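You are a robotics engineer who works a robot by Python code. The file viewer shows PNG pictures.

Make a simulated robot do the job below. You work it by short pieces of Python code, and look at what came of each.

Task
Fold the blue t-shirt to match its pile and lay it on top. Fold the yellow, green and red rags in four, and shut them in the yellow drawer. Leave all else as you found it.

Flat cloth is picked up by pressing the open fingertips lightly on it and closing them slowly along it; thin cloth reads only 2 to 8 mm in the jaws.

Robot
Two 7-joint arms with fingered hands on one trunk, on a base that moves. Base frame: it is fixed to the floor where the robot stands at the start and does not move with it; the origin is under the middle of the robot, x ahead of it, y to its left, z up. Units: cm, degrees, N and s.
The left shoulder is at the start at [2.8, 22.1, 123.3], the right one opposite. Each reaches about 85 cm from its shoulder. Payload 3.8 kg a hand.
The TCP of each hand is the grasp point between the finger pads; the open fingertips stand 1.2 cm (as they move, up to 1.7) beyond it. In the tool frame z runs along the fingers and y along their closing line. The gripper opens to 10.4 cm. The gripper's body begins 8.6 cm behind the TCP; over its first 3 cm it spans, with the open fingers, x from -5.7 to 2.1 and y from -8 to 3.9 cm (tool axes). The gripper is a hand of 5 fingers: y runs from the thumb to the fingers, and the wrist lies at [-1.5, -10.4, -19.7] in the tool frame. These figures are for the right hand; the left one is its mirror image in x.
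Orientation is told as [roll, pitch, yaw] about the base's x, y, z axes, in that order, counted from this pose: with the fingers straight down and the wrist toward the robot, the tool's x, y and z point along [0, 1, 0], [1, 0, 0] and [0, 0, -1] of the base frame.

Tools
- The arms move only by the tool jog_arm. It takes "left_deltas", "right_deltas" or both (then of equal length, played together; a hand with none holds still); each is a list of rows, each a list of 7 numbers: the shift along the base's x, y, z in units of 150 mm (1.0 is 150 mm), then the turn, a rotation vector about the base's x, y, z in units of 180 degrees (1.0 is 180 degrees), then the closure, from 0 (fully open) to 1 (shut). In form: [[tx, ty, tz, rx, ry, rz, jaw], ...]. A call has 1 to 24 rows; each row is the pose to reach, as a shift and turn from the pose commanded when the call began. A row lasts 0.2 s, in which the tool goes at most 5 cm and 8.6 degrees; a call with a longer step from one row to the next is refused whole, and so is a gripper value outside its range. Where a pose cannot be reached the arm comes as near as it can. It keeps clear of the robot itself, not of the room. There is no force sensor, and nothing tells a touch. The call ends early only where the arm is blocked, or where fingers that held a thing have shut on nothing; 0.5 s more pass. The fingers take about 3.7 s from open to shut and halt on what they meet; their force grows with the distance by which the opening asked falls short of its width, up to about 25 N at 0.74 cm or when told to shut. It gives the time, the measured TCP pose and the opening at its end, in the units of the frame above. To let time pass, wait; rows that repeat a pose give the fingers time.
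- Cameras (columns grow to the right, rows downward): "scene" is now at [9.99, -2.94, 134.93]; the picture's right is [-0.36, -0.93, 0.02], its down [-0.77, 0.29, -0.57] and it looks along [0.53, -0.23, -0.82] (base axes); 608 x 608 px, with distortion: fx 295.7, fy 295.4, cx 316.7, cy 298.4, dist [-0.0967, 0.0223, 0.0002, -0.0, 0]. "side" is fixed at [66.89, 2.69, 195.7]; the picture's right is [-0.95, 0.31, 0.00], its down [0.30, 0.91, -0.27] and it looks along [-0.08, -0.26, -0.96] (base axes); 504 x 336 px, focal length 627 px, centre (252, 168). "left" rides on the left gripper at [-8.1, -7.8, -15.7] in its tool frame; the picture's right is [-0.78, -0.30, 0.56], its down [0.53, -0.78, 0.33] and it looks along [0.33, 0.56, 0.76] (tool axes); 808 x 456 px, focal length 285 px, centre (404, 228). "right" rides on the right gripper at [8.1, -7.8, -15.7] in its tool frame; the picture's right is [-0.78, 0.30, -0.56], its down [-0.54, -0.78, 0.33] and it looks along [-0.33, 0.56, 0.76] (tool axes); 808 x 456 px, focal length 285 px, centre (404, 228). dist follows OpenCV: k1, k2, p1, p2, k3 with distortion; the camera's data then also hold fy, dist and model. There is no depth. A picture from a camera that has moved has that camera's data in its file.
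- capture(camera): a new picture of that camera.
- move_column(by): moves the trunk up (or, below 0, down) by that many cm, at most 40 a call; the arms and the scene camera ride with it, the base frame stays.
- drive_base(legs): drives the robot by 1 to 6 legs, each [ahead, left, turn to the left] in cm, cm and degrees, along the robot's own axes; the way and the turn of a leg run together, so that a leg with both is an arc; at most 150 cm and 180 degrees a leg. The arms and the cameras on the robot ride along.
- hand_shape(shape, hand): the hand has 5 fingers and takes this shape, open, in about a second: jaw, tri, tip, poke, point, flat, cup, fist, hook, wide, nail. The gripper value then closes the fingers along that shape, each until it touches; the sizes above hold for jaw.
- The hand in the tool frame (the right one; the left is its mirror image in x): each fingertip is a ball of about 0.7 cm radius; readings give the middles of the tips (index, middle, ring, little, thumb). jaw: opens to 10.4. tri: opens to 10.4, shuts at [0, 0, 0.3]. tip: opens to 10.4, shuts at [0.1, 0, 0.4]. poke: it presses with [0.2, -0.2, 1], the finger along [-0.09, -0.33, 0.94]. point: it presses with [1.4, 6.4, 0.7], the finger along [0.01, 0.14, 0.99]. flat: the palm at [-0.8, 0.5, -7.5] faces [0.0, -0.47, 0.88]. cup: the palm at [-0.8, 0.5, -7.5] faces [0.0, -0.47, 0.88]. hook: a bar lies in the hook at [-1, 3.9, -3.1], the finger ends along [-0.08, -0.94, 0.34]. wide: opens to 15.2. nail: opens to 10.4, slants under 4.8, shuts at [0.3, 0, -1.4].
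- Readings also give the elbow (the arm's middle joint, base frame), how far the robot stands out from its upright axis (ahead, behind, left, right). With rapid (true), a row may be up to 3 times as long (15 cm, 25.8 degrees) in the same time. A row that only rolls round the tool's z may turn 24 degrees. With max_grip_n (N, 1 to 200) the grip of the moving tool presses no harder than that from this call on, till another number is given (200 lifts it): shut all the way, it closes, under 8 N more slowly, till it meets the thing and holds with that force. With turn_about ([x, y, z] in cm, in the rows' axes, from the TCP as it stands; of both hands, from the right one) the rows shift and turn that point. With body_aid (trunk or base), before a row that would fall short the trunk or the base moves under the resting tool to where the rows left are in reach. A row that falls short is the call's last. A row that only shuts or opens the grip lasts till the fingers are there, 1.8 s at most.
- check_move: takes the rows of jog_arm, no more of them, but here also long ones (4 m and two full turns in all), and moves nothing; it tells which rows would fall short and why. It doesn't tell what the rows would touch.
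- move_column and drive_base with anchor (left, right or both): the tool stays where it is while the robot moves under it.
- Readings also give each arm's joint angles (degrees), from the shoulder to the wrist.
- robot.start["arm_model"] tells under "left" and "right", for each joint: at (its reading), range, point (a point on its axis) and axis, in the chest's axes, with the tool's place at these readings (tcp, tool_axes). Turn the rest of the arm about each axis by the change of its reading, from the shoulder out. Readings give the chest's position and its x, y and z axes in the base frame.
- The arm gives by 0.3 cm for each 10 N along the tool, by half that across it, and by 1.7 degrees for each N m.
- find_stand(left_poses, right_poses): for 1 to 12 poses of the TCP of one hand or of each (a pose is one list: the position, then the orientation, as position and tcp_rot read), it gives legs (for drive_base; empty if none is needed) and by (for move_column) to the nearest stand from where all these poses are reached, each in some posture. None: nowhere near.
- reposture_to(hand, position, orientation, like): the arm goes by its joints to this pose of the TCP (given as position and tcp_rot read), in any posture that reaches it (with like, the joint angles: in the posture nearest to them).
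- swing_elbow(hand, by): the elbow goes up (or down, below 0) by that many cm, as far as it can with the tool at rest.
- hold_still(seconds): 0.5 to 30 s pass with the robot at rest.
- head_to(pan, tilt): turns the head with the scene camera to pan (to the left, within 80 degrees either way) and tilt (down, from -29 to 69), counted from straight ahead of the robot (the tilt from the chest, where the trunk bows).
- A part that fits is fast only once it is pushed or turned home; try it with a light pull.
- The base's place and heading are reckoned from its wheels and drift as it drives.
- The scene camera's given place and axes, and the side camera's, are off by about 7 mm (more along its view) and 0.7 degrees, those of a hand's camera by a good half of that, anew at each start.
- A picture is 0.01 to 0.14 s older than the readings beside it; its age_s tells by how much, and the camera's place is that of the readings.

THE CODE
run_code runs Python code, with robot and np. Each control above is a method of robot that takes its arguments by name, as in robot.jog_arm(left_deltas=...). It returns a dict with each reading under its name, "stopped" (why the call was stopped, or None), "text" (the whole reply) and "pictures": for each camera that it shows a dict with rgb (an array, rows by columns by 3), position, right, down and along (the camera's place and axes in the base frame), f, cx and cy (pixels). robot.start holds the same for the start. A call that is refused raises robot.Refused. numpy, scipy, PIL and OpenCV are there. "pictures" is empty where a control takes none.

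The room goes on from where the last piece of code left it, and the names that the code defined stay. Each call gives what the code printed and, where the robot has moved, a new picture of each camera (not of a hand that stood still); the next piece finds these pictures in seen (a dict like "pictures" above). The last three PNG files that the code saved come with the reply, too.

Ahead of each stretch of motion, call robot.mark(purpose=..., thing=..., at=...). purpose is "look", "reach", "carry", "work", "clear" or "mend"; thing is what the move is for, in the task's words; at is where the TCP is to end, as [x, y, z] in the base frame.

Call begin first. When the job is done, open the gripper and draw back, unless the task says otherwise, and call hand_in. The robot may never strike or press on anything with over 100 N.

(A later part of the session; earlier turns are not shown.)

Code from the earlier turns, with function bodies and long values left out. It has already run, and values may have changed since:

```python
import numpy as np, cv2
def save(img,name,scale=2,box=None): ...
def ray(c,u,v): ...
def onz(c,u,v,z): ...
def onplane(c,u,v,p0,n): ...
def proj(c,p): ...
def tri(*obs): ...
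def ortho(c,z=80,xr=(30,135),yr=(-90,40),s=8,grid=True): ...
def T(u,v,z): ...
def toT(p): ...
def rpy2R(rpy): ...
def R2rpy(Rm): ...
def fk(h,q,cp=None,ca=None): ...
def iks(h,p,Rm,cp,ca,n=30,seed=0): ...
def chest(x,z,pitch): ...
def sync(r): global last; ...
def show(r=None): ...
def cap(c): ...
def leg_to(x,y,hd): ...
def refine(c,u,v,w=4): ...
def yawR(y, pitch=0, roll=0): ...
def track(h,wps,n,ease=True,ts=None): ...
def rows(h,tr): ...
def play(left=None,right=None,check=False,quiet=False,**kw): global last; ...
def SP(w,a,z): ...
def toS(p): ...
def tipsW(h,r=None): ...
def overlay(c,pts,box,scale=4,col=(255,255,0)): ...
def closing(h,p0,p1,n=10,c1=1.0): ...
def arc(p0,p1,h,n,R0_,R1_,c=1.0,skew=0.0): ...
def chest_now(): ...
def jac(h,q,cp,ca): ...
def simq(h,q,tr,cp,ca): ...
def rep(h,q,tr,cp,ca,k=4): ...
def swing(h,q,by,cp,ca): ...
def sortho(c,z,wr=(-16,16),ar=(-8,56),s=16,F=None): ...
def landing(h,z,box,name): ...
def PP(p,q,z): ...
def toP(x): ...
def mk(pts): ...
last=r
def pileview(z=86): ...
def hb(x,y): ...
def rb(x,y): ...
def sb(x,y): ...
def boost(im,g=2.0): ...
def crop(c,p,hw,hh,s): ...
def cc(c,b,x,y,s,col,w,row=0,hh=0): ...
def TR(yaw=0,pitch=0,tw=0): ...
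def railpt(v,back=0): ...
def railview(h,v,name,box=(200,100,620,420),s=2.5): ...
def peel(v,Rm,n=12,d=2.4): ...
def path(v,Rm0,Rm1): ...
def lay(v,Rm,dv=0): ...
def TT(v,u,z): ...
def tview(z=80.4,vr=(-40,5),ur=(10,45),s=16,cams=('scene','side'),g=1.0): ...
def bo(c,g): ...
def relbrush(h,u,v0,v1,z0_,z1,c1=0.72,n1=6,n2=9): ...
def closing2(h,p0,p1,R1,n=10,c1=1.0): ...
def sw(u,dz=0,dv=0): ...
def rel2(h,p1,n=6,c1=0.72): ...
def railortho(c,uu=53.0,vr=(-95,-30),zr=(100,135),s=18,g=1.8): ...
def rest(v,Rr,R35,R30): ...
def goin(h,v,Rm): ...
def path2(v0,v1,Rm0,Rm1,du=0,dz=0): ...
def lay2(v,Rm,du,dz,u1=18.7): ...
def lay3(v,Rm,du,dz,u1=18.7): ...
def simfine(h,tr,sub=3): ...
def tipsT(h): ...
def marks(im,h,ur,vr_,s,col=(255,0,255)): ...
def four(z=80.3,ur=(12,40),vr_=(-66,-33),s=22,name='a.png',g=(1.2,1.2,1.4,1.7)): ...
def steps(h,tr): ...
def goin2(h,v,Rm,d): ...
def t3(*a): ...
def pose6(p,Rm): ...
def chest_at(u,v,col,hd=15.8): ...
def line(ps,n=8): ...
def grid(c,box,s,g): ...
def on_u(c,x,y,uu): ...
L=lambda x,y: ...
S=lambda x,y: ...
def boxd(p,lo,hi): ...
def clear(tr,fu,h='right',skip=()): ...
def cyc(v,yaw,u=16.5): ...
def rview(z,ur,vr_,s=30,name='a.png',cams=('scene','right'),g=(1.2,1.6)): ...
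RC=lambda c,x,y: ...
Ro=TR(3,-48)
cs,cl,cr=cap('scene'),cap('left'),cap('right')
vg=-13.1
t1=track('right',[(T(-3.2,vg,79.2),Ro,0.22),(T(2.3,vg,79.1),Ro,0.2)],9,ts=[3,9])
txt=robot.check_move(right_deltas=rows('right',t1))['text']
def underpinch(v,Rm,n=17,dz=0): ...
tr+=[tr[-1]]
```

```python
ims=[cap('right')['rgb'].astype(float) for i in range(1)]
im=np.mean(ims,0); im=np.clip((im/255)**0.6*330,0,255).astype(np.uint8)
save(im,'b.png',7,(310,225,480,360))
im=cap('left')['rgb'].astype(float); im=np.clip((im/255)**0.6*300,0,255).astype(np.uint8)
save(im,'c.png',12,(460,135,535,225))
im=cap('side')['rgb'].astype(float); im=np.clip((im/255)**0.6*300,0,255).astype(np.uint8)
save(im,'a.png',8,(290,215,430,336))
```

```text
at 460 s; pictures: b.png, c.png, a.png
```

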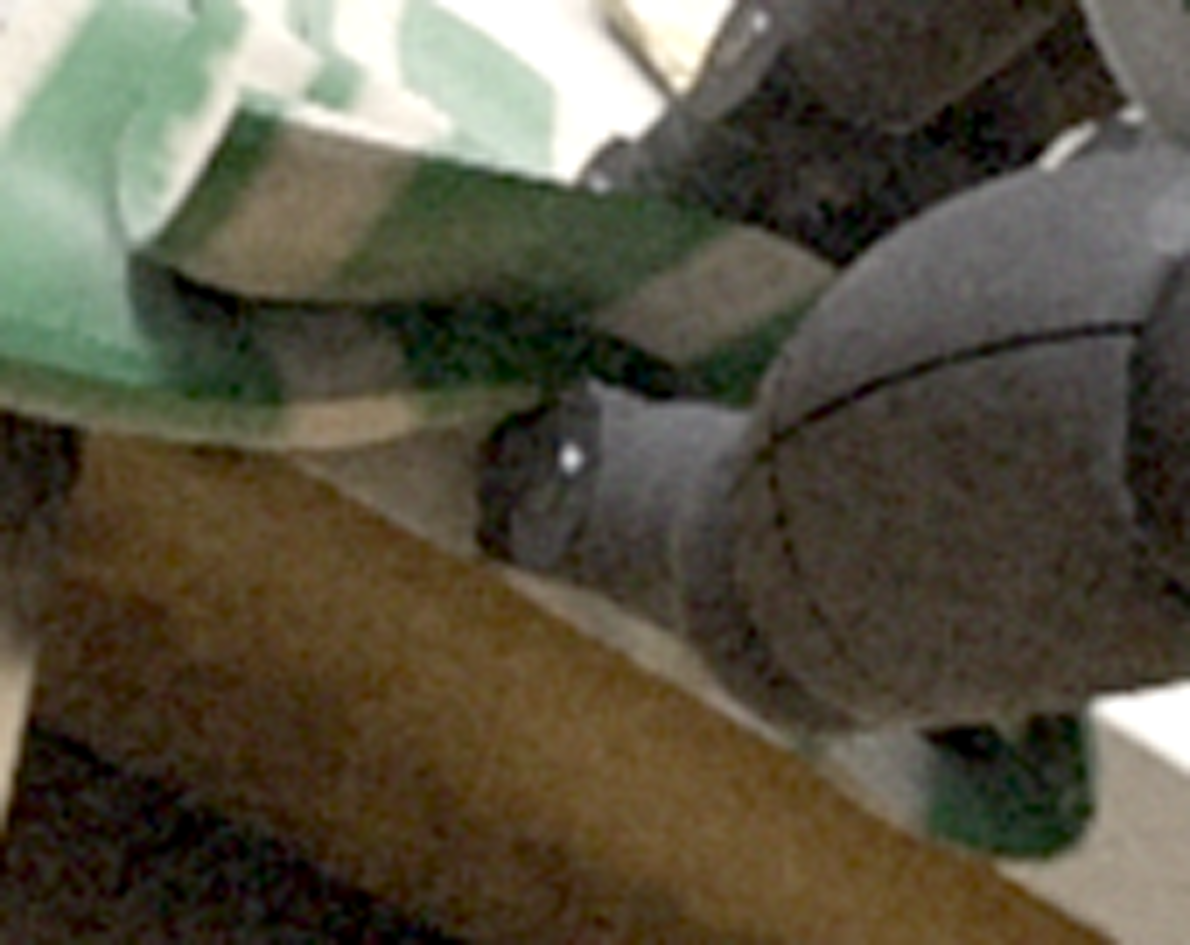

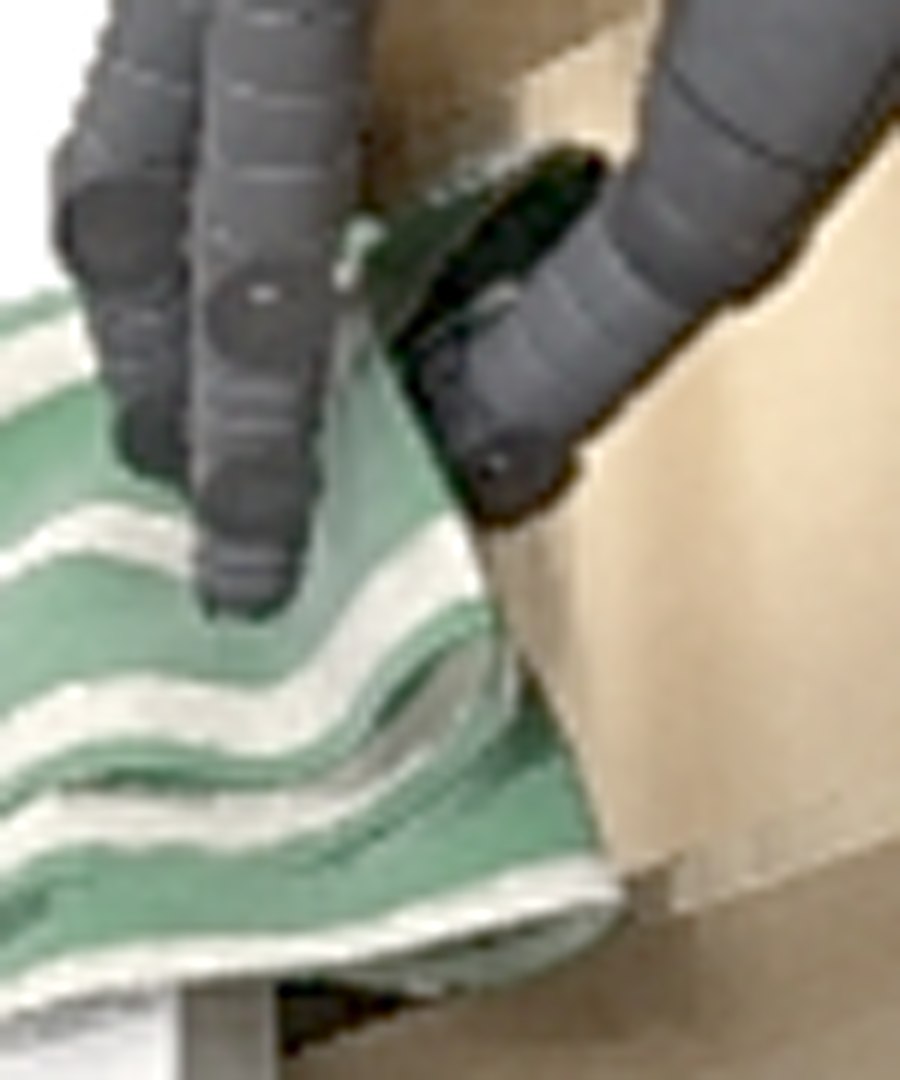

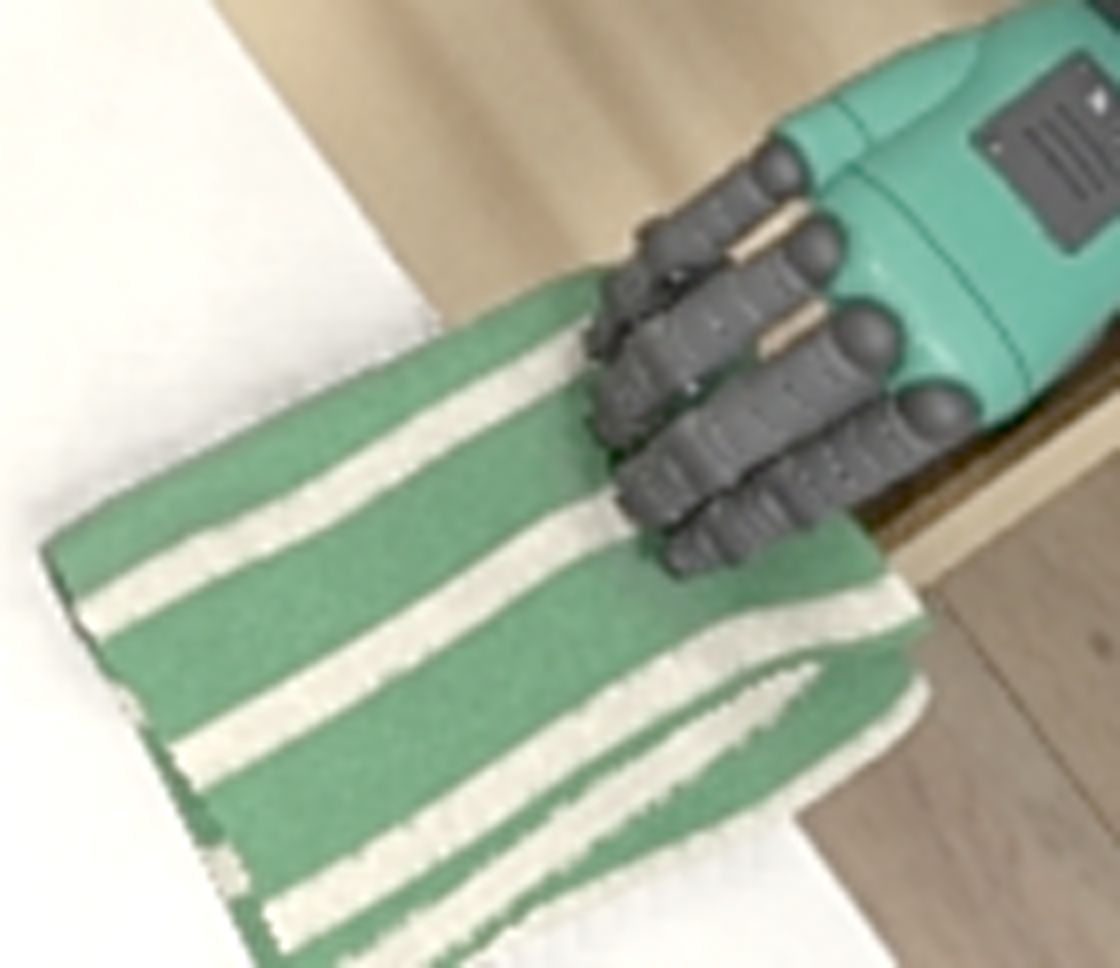

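```python
robot.mark(purpose='carry',thing='green rag',at=[float(x) for x in T(-11.5,-22.5,68.7)])
tr=track('right',[(T(-1.3,vg,83.5),TR(3,-44),1.0),(T(1,vg-0.5,89.5),TR(5,-28),1.0)],9)
r=play(None,tr); print(tipsT('right'))
save(bo(cap('right'),1.6)['rgb'],'b.png',3.5,(240,160,560,450))
save(bo(cap('left'),1.5)['rgb'],'c.png',5,(340,60,560,270))
```

```text
stopped: None t 462.4 base [-8.8, -19.22, 15.6] out [60.0, 37.0, 56.0, 38.0] chest [-4.84, -18.27, 106.85] pitch 14.3 trunk [-14.6, 31.0]
  left p [35.83, 21.43, 92.74] T [-1.9 10.9 92.7] rot [-0.2, -22.2, -56.3] w 4.12 q [89, 75, -70, 91, -41, 65, 113] elbT [-38.  33. 104.]
  right p [45.19, -1.41, 89.58] T [  0.9 -13.6  89.6] rot [0.1, -28.2, 20.8] w 0.0 q [111, 27, -103, 117, 25, -80, 98] elbT [-21. -49. 108.]
  err right [-0.08  0.    0.08] tips [[1.2, 0.19, 0.37], [-1.31, 0.34, 0.53], [-2.71, 0.05, 0.01], [-4.26, 0.27, -1.13], [0.13, -1.19, 0.39]]
[[1.16, -12.35, 89.35], [1.59, -14.83, 89.27], [1.22, -16.27, 89.59], [1.01, -17.85, 90.7], [0.06, -13.52, 88.67]]
at 463 s; pictures: scene, right, side, b.png, c.png
```

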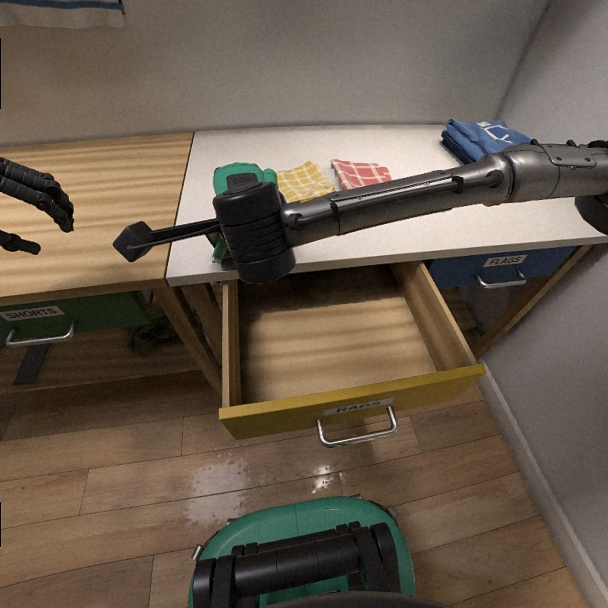

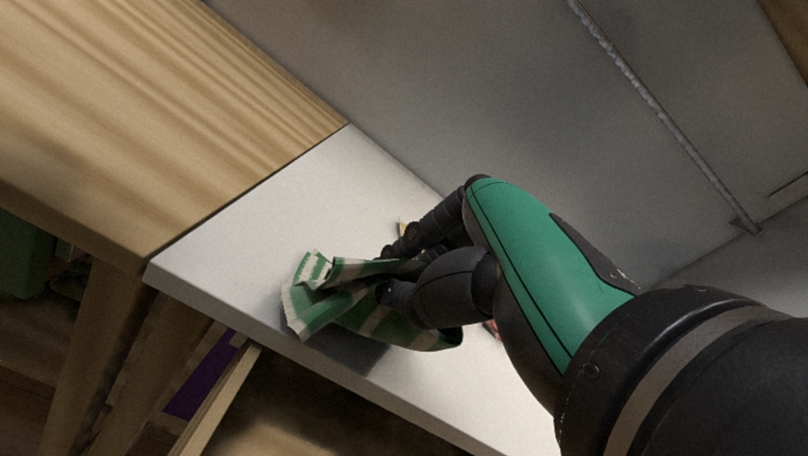

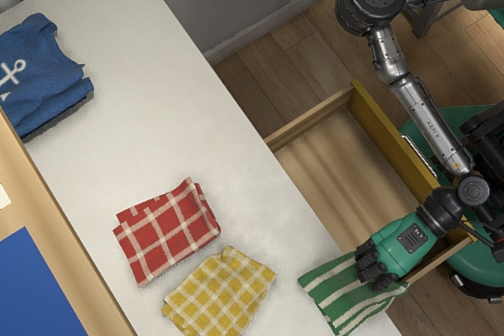

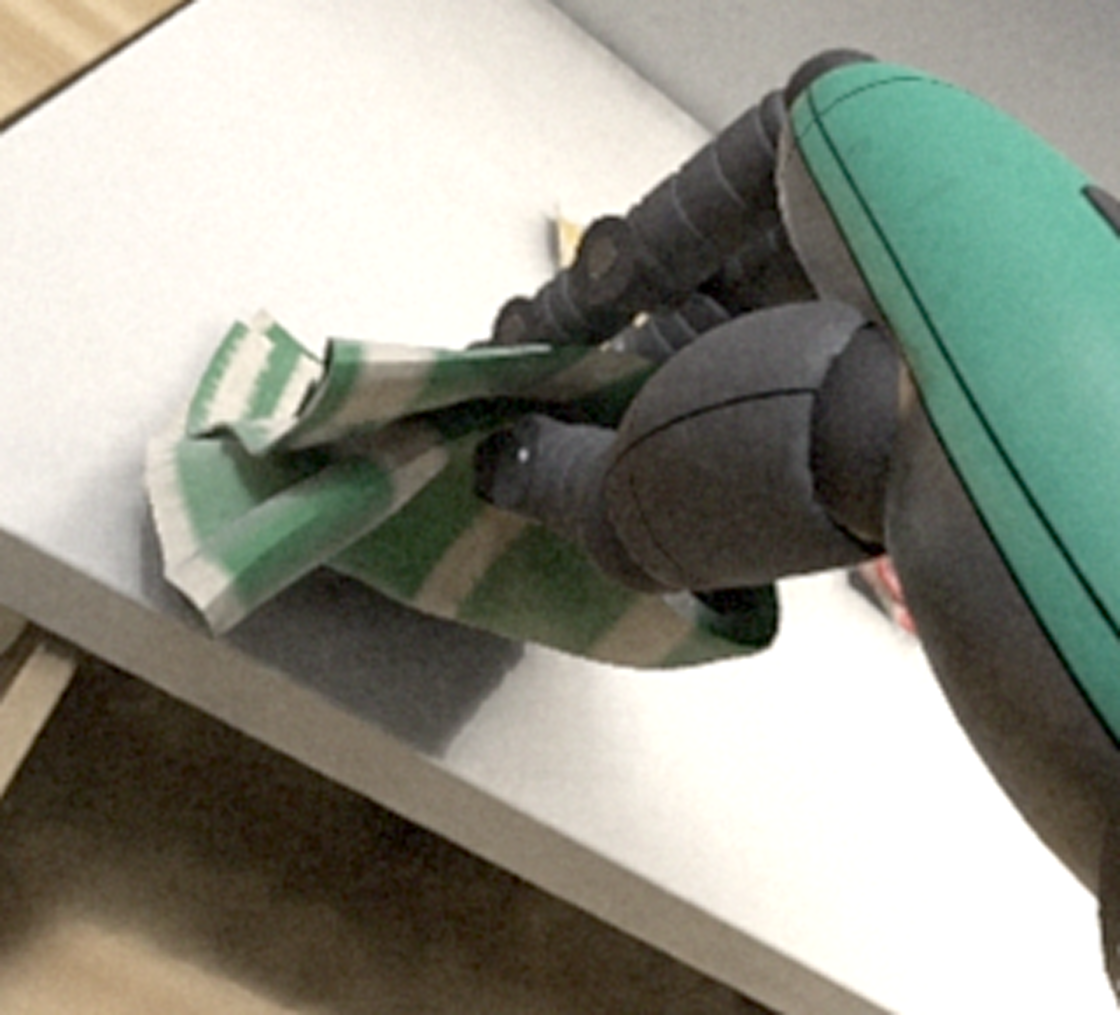

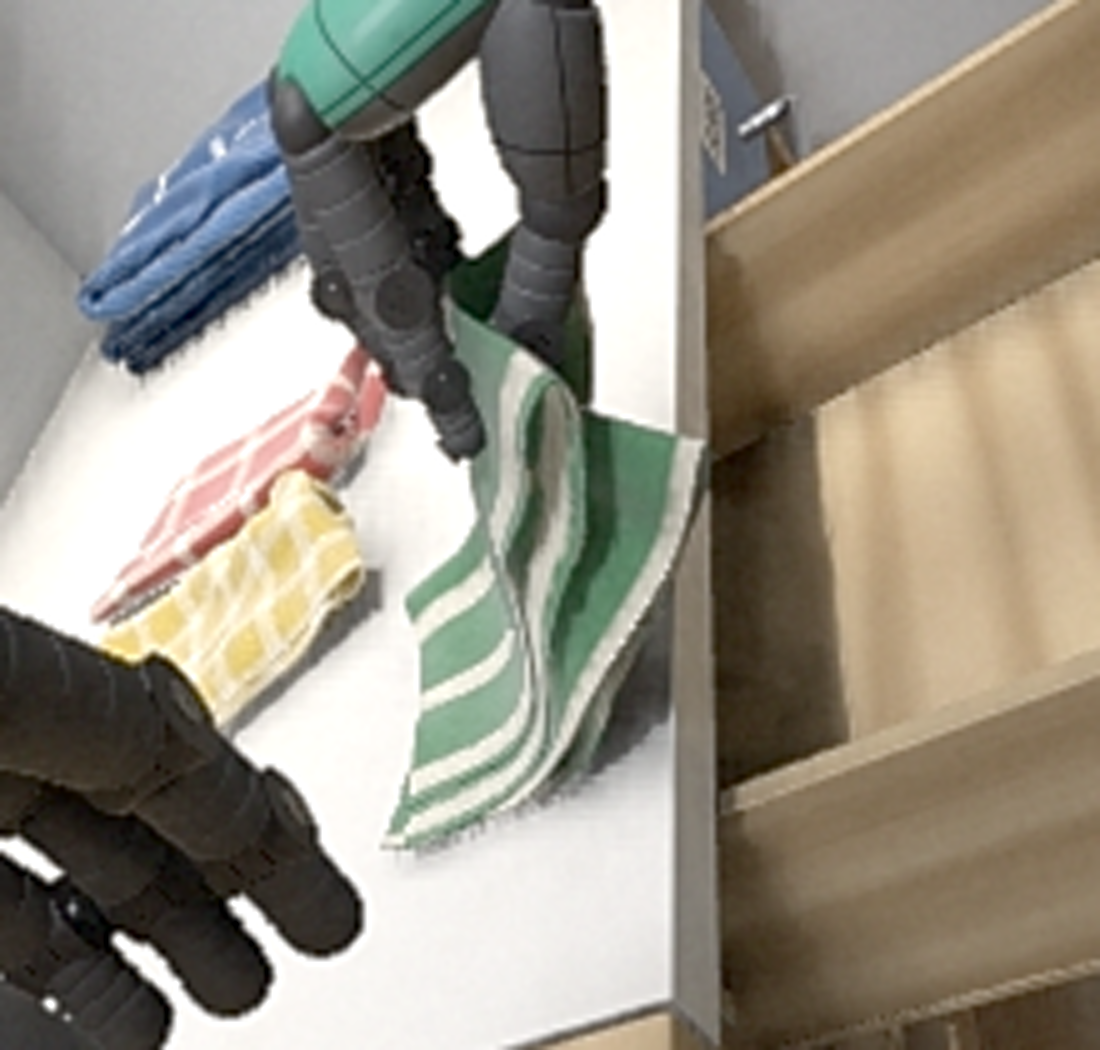

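```python
cp,ca=chest_now()
tr=track('right',[(T(1.5,-16,96),TR(12,-15),1.0),(T(-3.5,-25,97.5),TR(45,0),1.0),(T(-9.5,-34,95),TR(76,12),1.0),(T(-11.5,-38,87),TR(88,20),1.0)],27)
print(steps('right',tr)); rep('right',last['right_joint angles'],tr,cp,ca,5)
txt=robot.check_move(right_deltas=rows('right',tr[3:]))['text']; print(txt)
if txt.startswith('every row'):
    r=play(None,tr); print(tipsT('right'))
    save(bo(cap('right'),1.6)['rgb'],'b.png',3.5,(240,160,560,450))
    save(bo(cap('left'),1.5)['rgb'],'c.png',5,(420,20,640,230))
    save(bo(cap('scene'),1.4)['rgb'],'a.png',4,(220,170,490,440))
```

```text
(np.float64(1.88), np.float64(4.61))
   right 0 [112, 28, -101, 117, 29, -78, 95] elbT [-21. -49. 109.] wrT [-17. -17. 104.] res 0.0
   right 5 [119, 35, -93, 112, 55, -69, 71] elbT [-23. -53. 112.] wrT [-13. -22. 113.] res 0.0
   right 10 [120, 48, -90, 113, 79, -62, 37] elbT [-27. -58. 112.] wrT [-11. -29. 116.] res 0.0
   right 15 [118, 56, -86, 111, 101, -68, 1] elbT [-30. -61. 110.] wrT [-10. -36. 118.] res 0.0
   right 20 [116, 62, -85, 111, 111, -78, -24] elbT [-32. -63. 109.] wrT [-10. -40. 117.] res 0.0
   right 25 [111, 66, -90, 115, 106, -80, -38] elbT [-34. -64. 108.] wrT [-10. -41. 110.] res 0.0
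   right 26 [110, 67, -91, 116, 105, -80, -40] elbT [-34. -64. 107.] wrT [-10. -41. 109.] res 0.0
every row is in reach
right fingertips at the last pose, as now bent (base frame): [[38.7, -28.6, 86.6], [41.1, -27.9, 86.5], [42.5, -27.7, 87.0], [43.8, -26.7, 88.1], [40.0, -29.5, 87.1]]
stopped: None t 469.1 base [-8.8, -19.22, 15.6] out [60.0, 37.0, 56.0, 54.0] chest [-4.79, -18.29, 106.74] pitch 14.4 trunk [-14.6, 31.0]
  left p [35.83, 21.43, 92.75] T [-1.9 10.9 92.8] rot [-0.2, -22.2, -56.3] w 4.12 q [89, 76, -70, 92, -41, 65, 114] elbT [-38.  33. 104.]
  right p [39.87, -28.34, 87.04] T [-11.5 -38.   87. ] rot [0.3, 20.2, 103.9] w 0.0 q [110, 67, -90, 116, 105, -80, -39] elbT [-34. -64. 107.]
  err right [-0.01 -0.04  0.04] tips [[1.2, 0.19, 0.37], [-1.3, 0.2, 0.52], [-2.71, 0.05, 0.01], [-4.26, 0.27, -1.13], [0.03, -0.98, 0.37]]
[[-12.72, -37.95, 86.63], [-10.23, -38.08, 86.48], [-8.81, -38.09, 87.0], [-7.24, -37.55, 87.99], [-11.59, -39.09, 87.03]]
at 470 s; pictures: scene, right, side, b.png, c.png, a.png
```

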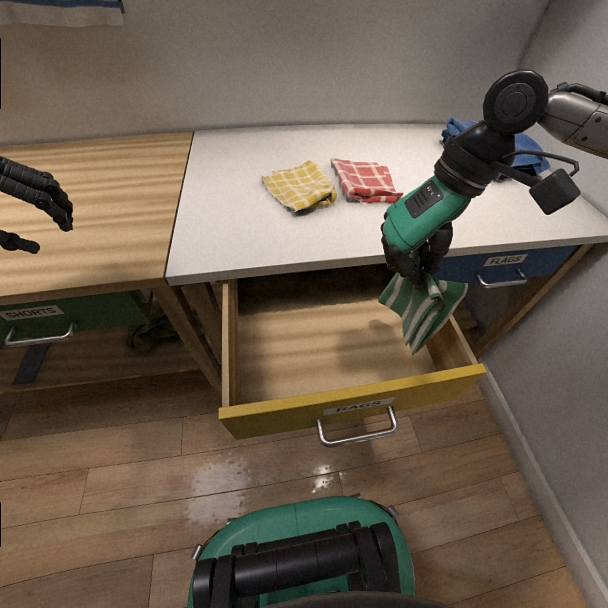

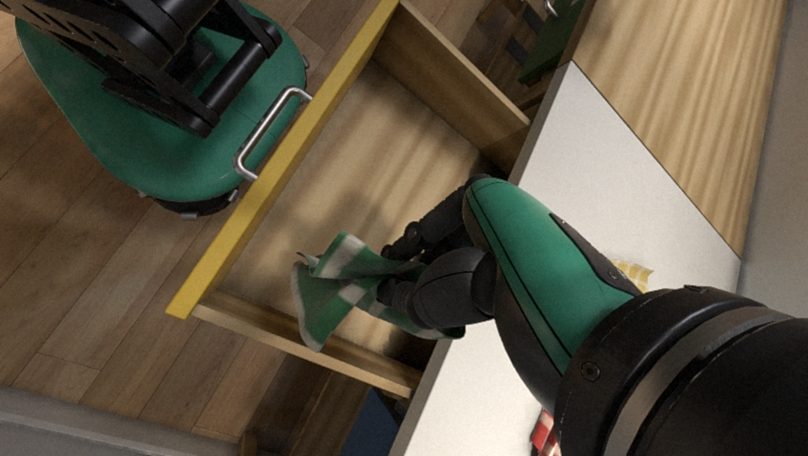

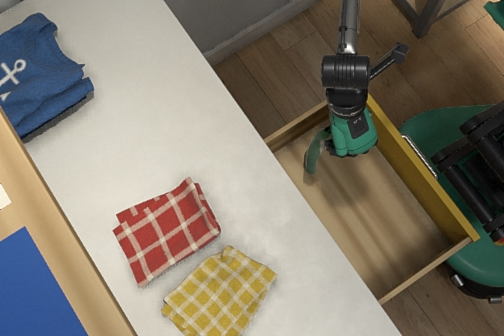

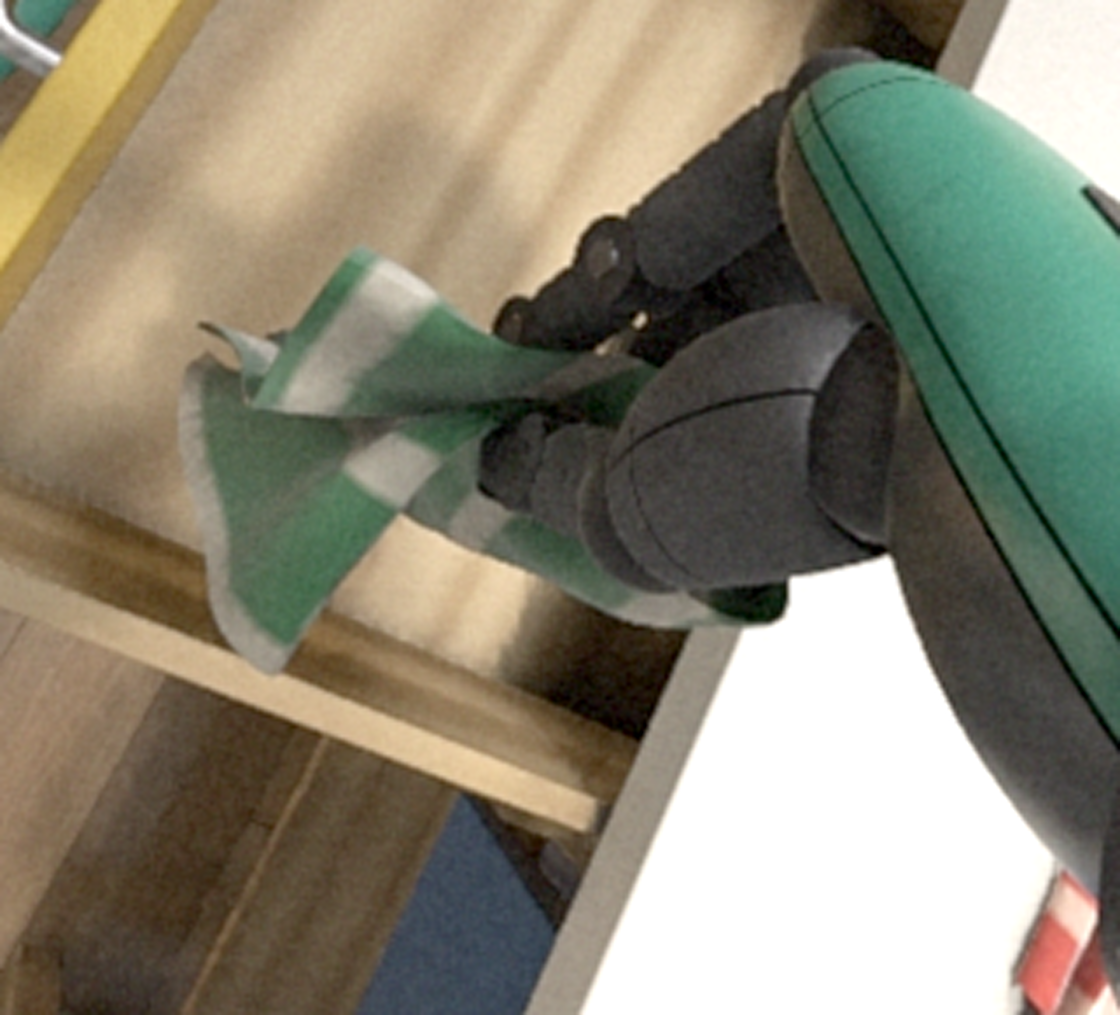

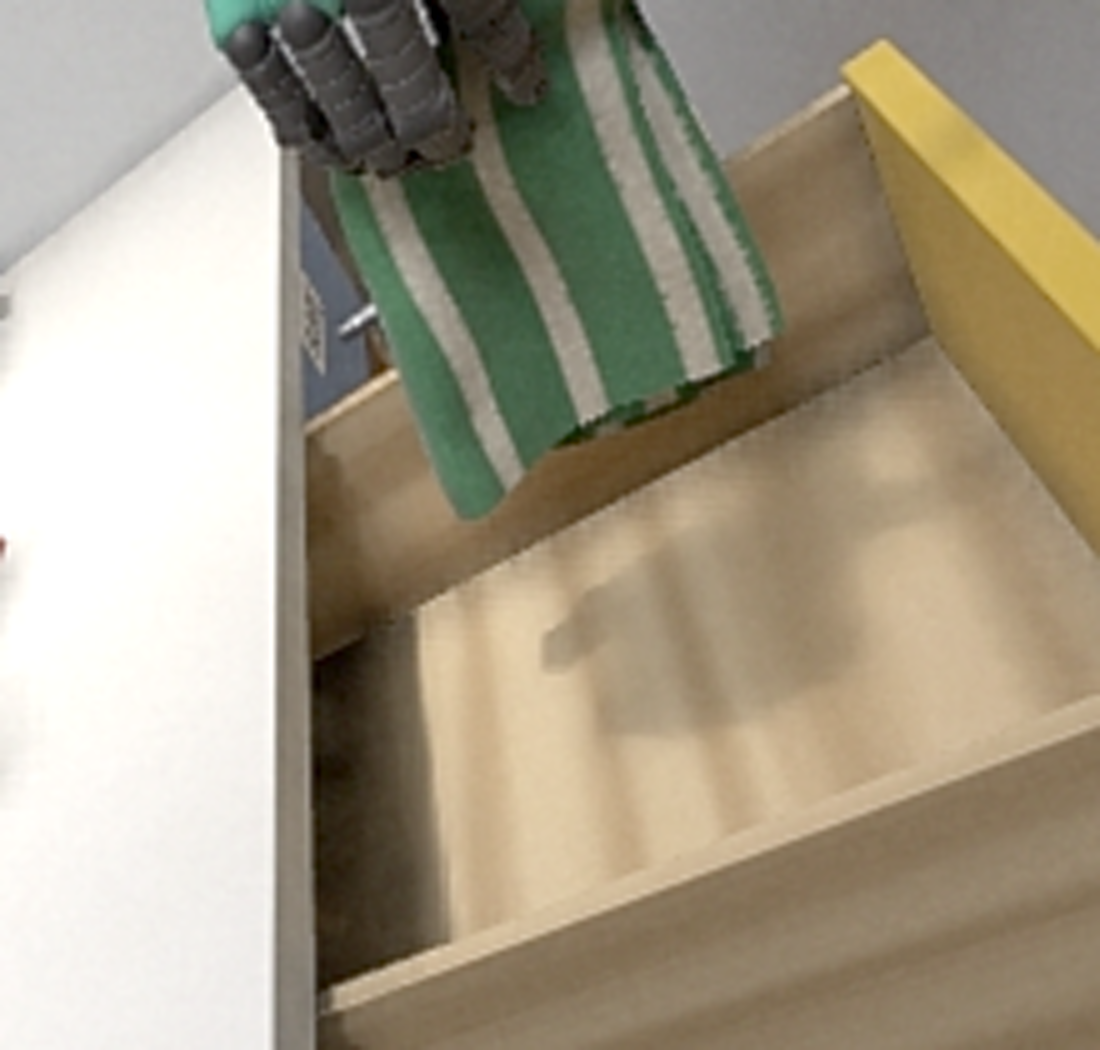

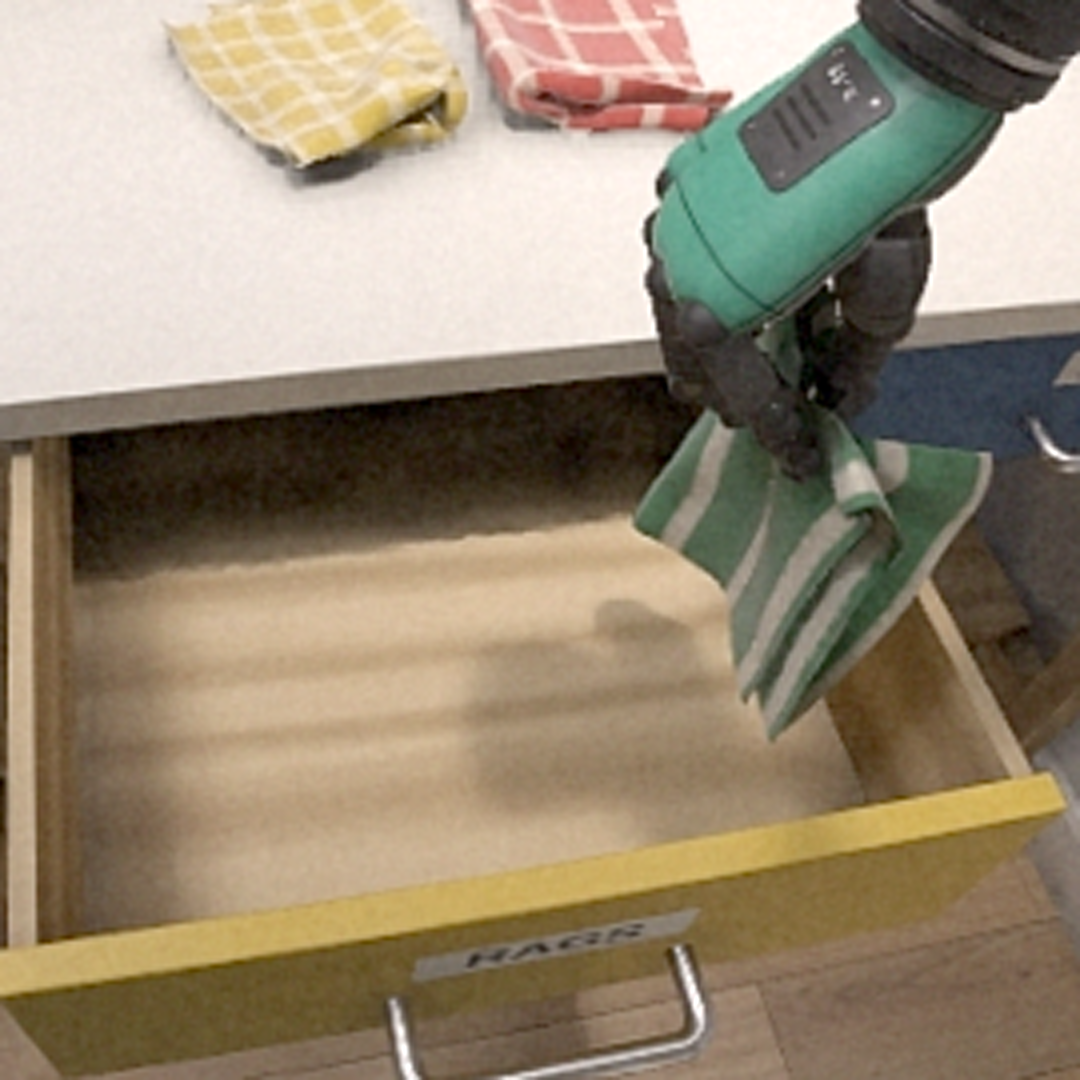

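```python
cs,cl,cr=cap('scene'),cap('left'),cap('right')
for nm,a in (('far bottom',((cl,514,123),(cs,379,301))),('near bottom',((cl,574.5,87.5),(cs,412.5,354.5))),('wing',(RC(cr,317,350),(cs,467,283)))):
    o=tri(*a); print(nm,toT(o[0]).round(2),o[1])
# floor height in the right hand's frame: left wall's foot and the front's foot
for z in (65.5,66,66.5): print(z,toT(onz(*RC(cr,372,60),z)).round(2),toT(onz(*RC(cr,214,291),z)).round(2))
print('tops',toT(onz(*RC(cr,399,1),77)).round(2),toT(onz(*RC(cr,196,304),77)).round(2),toT(onz(*RC(cr,571,61),80)).round(2))
cp,ca=chest_now()
sw=track('right',[(T(-11.5,-38.2,82.2),TR(88,23),1.0),(T(-11.5,-32.2,77.2),TR(88,28),1.0),(T(-11.5,-26.5,72),TR(88,30),1.0),(T(-11.5,-22.8,68.7),TR(88,30),1.0)],19)
rep('right',last['right_joint angles'],sw,cp,ca,4)
print([(i,float(c[0]),c[1],c[2]) for i,c in enumerate(clear(sw,-22.0)) if c[0]<4])
play(None,sw,check=True)
```

```text
far bottom [ -5.36 -37.12  74.09] [0.39, 0.39]
near bottom [-16.82 -39.8   73.28] [0.28, 0.28]
wing [-14.7  -43.6   88.64] [0.14, 0.14]
65.5 [-20.81  -9.71  65.5 ] [-21.62 -47.45  65.5 ]
66 [-20.8  -10.09  66.  ] [-21.59 -47.35  66.  ]
66.5 [-20.78 -10.48  66.5 ] [-21.56 -47.25  66.5 ]
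tops [-21.41 -10.35  77.  ] [-21.59 -46.53  77.  ] [ 0.99 -0.29 80.  ]
   right 0 [109, 67, -91, 116, 103, -79, -39] elbT [-34. -64. 107.] wrT [-10. -41. 108.] res 0.0
   right 4 [105, 65, -94, 116, 97, -76, -38] elbT [-33. -64. 106.] wrT [-10. -40. 104.] res 0.0
   right 8 [103, 54, -98, 114, 90, -74, -28] elbT [-28. -60. 105.] wrT [-10. -33. 100.] res 0.0
   right 12 [99, 43, -101, 109, 84, -71, -21] elbT [-25. -56. 103.] wrT [-10. -27.  96.] res 0.0
   right 16 [96, 34, -103, 104, 81, -68, -17] elbT [-23. -52. 101.] wrT [-10. -23.  92.] res 0.0
   right 18 [94, 32, -103, 102, 80, -67, -16] elbT [-22. -51. 101.] wrT [-10. -22.  91.] res 0.0
[(13, 3.7, 'floor', 0), (14, 2.8, 'floor', 0), (15, 1.9, 'floor', 0), (16, 1.2, 'floor', 0), (17, 0.6, 'floor', 0), (18, 0.1, 'floor', 0)]
every row is in reach
right fingertips at the last pose, as now bent (base frame): [[34.5, -14.0, 68.3], [37.0, -13.5, 68.2], [38.3, -13.1, 68.7], [39.6, -11.9, 69.7], [35.9, -14.8, 68.9]]
at 470 s; pictures: scene, side
```

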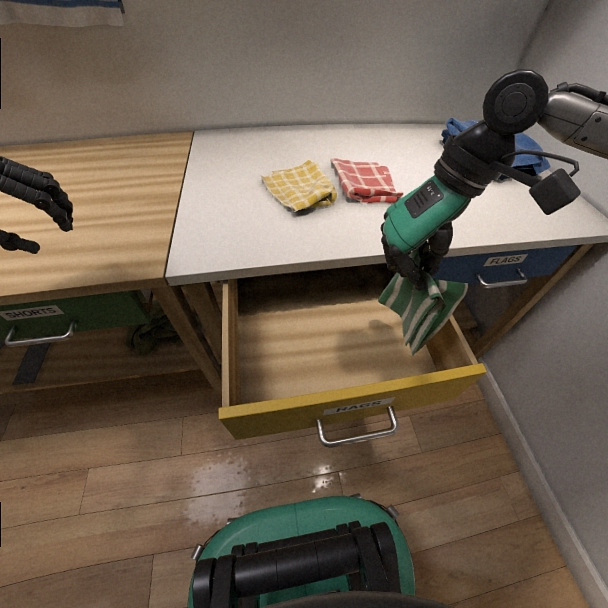

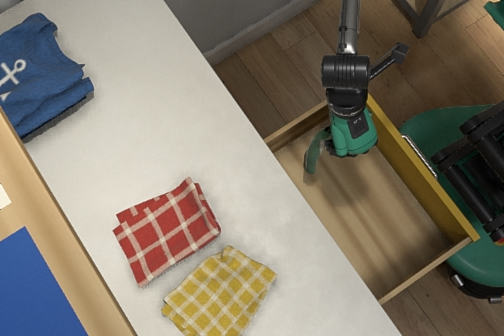

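```python
sw=track('right',[(T(-11.5,-38.8,82.3),TR(88,23),1.0),(T(-11.5,-33,78),TR(88,28),1.0),(T(-11.5,-27,72.7),TR(88,30),1.0),(T(-11.5,-22.8,69.0),TR(88,30),1.0)],20)
r=play(None,sw); print(tipsT('right'))
save(bo(cap('right'),2.0)['rgb'],'b.png',3.5,(240,160,560,450))
save(bo(cap('scene'),1.4)['rgb'],'a.png',4,(200,170,490,440))
```

```text
stopped: None t 474.5 base [-8.8, -19.22, 15.5] out [60.0, 37.0, 56.0, 42.0] chest [-4.74, -18.28, 106.63] pitch 14.5 trunk [-14.6, 31.0]
  left p [35.83, 21.43, 92.75] T [-1.9 10.9 92.8] rot [-0.2, -22.2, -56.3] w 4.12 q [89, 76, -70, 92, -41, 66, 114] elbT [-38.  33. 104.]
  right p [35.66, -13.65, 69.01] T [-11.6 -22.8  69. ] rot [0.1, 29.8, 103.8] w 0.0 q [95, 32, -103, 102, 80, -68, -16] elbT [-22. -51. 101.]
  err right [-0.08  0.02  0.01] tips [[1.2, 0.19, 0.37], [-1.3, 0.2, 0.52], [-2.71, 0.05, 0.01], [-4.26, 0.27, -1.13], [0.03, -0.98, 0.37]]
[[-12.77, -22.73, 68.6], [-10.28, -22.89, 68.46], [-8.86, -22.82, 68.97], [-7.29, -22.12, 69.85], [-11.64, -23.79, 69.18]]
at 474 s; pictures: scene, right, side, b.png, a.png
```

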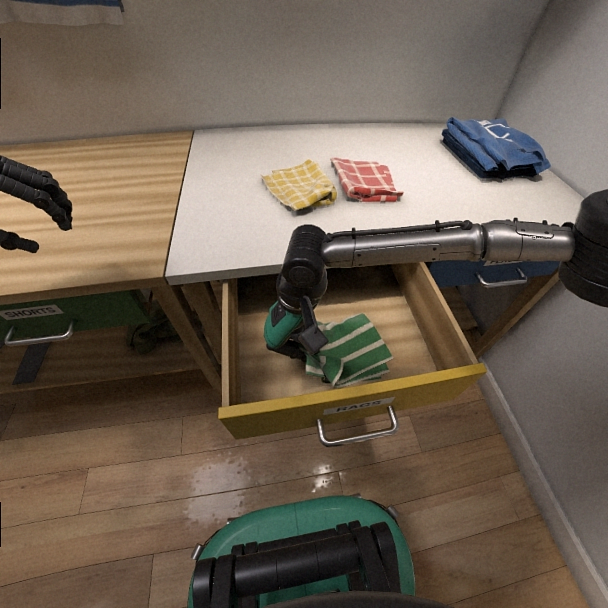

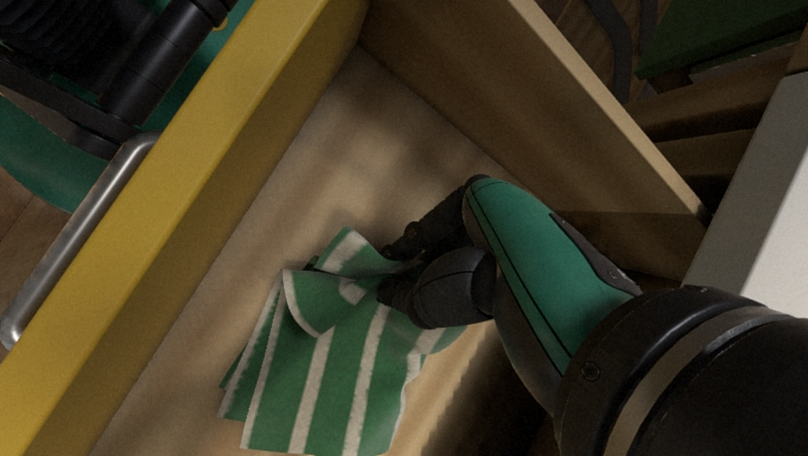

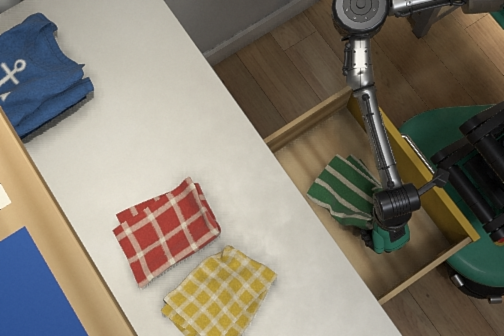

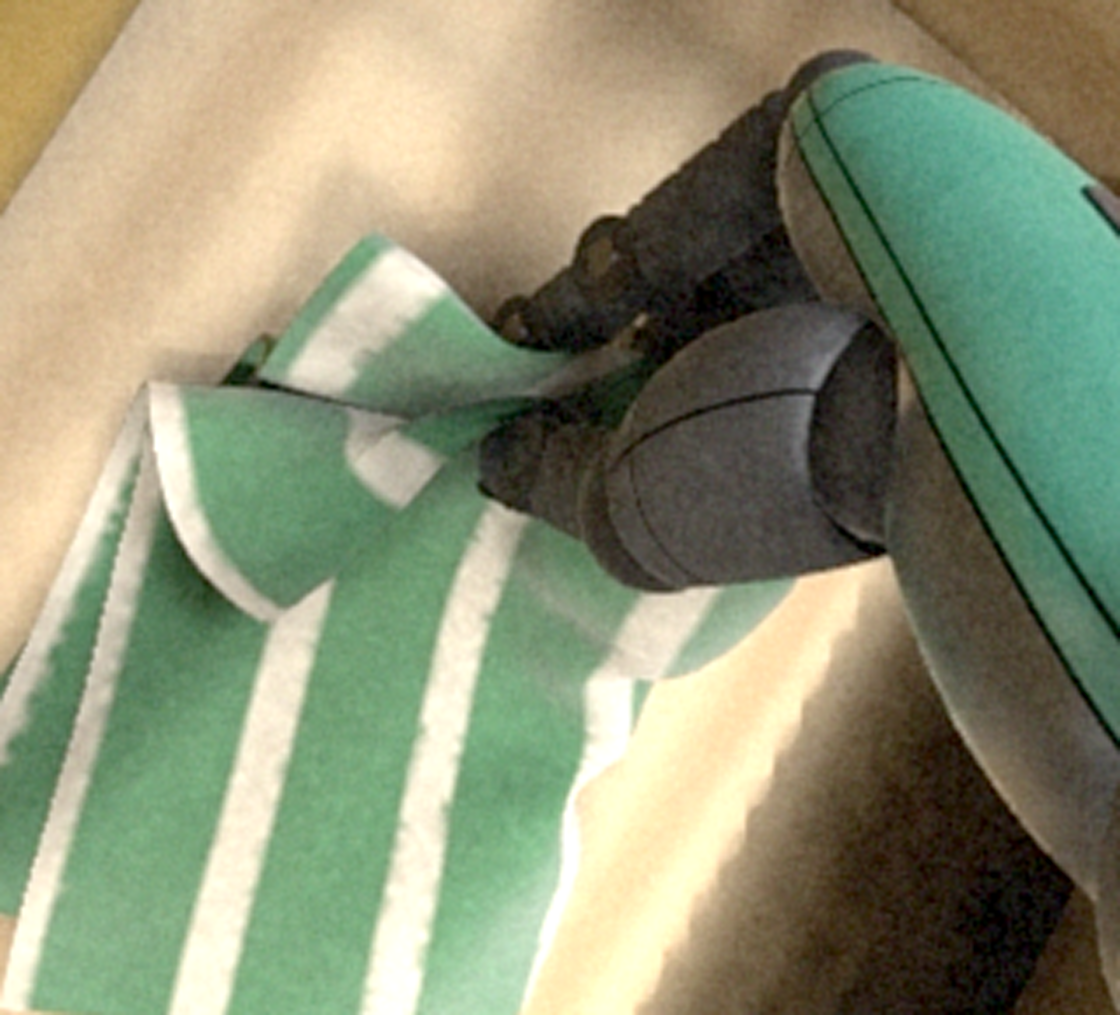

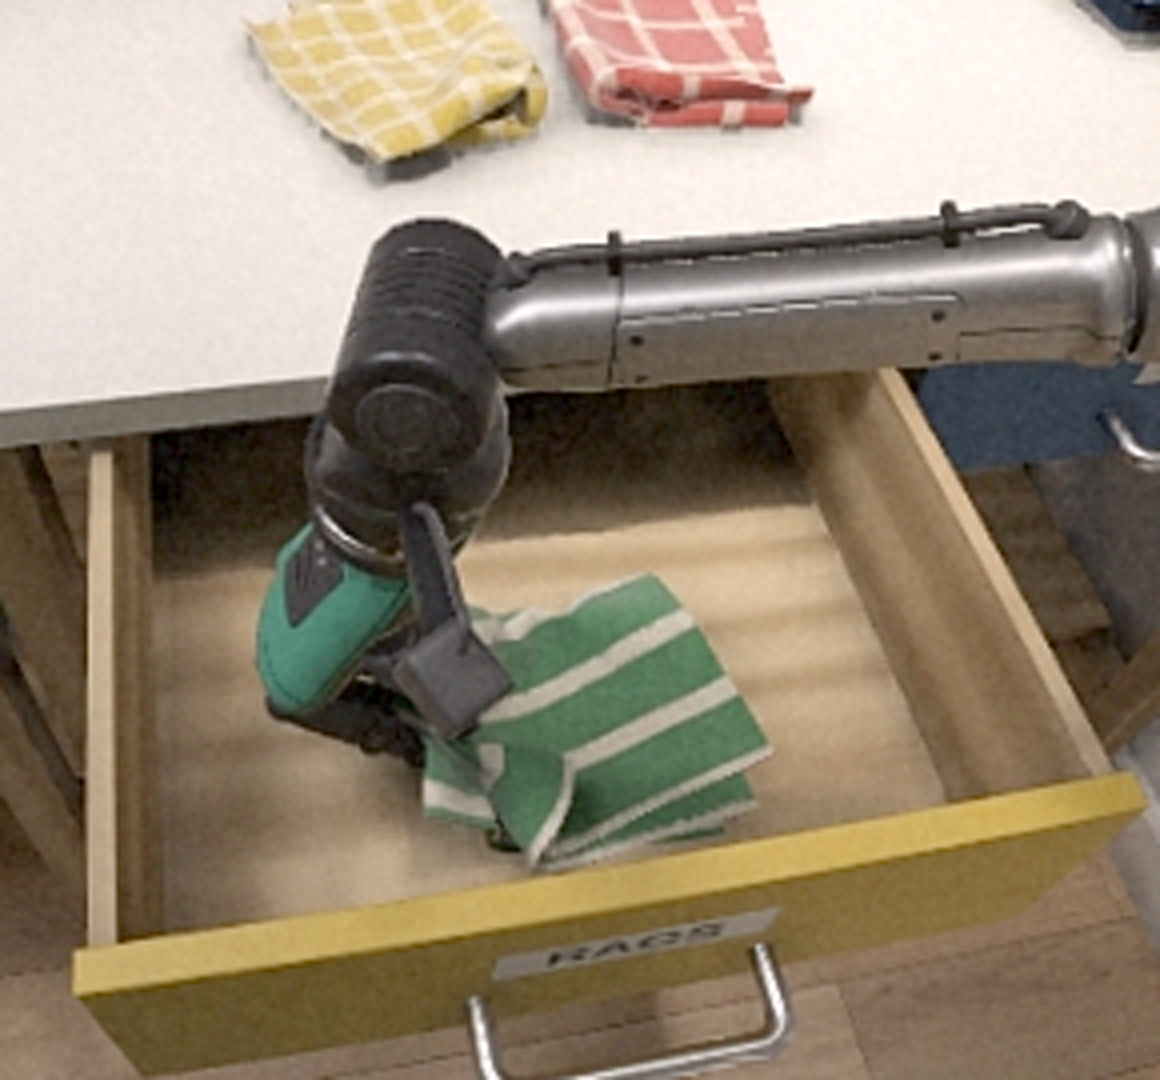

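```python
robot.mark(purpose='clear',thing='green rag',at=[float(x) for x in T(-11.3,-21,70.5)])
tr=track('right',[(T(-11.5,-22.3,69.3),TR(80,36),1.0),(T(-11.4,-21.8,70.0),TR(80,36),0.8),(T(-11.3,-21.2,70.6),TR(80,33),0.62)],11,ease=False,ts=[3,7,11])
print([(i,float(c[0]),c[1],c[2]) for i,c in enumerate(clear(tr,-22.0)) if c[0]<2])
r=play(None,tr); print(tipsT('right'))
save(bo(cap('right'),2.0)['rgb'],'b.png',3.5,(220,160,560,456))
save(bo(cap('scene'),1.4)['rgb'],'a.png',6,(240,270,430,410))
```

```text
[(0, 0.4, 'floor', 0), (1, 0.4, 'floor', 0), (2, 0.4, 'floor', 0), (3, 0.6, 'floor', 0), (4, 0.8, 'floor', 0), (5, 1.0, 'floor', 0), (6, 1.1, 'floor', 0), (7, 1.3, 'floor', 0), (8, 1.5, 'floor', 0), (9, 1.7, 'floor', 0), (10, 1.8, 'floor', 0)]
stopped: None t 477.0 base [-8.8, -19.22, 15.6] out [60.0, 37.0, 56.0, 40.0] chest [-4.74, -18.26, 106.63] pitch 14.5 trunk [-14.6, 31.0]
  left p [35.83, 21.45, 92.73] T [-1.9 11.  92.7] rot [-0.2, -22.2, -56.3] w 4.12 q [89, 76, -70, 92, -41, 66, 114] elbT [-38.  33. 104.]
  right p [35.48, -12.08, 70.61] T [-11.3 -21.2  70.6] rot [0.3, 33.1, 96.1] w 3.66 q [96, 27, -102, 99, 81, -72, -6] elbT [-21. -49. 101.]
  err right [-0.02 -0.    0.01] tips [[0.57, 2.62, 0.37], [-1.15, 2.77, 0.41], [-2.87, 2.67, 0.07], [-4.25, 2.86, -1.15], [-0.03, -2.75, 0.31]]
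[[-11.55, -19.14, 68.87], [-9.84, -19.33, 68.75], [-8.12, -19.52, 69.08], [-6.62, -18.95, 69.99], [-11.71, -23.64, 71.85]]
at 477 s; pictures: scene, right, side, b.png, a.png
```

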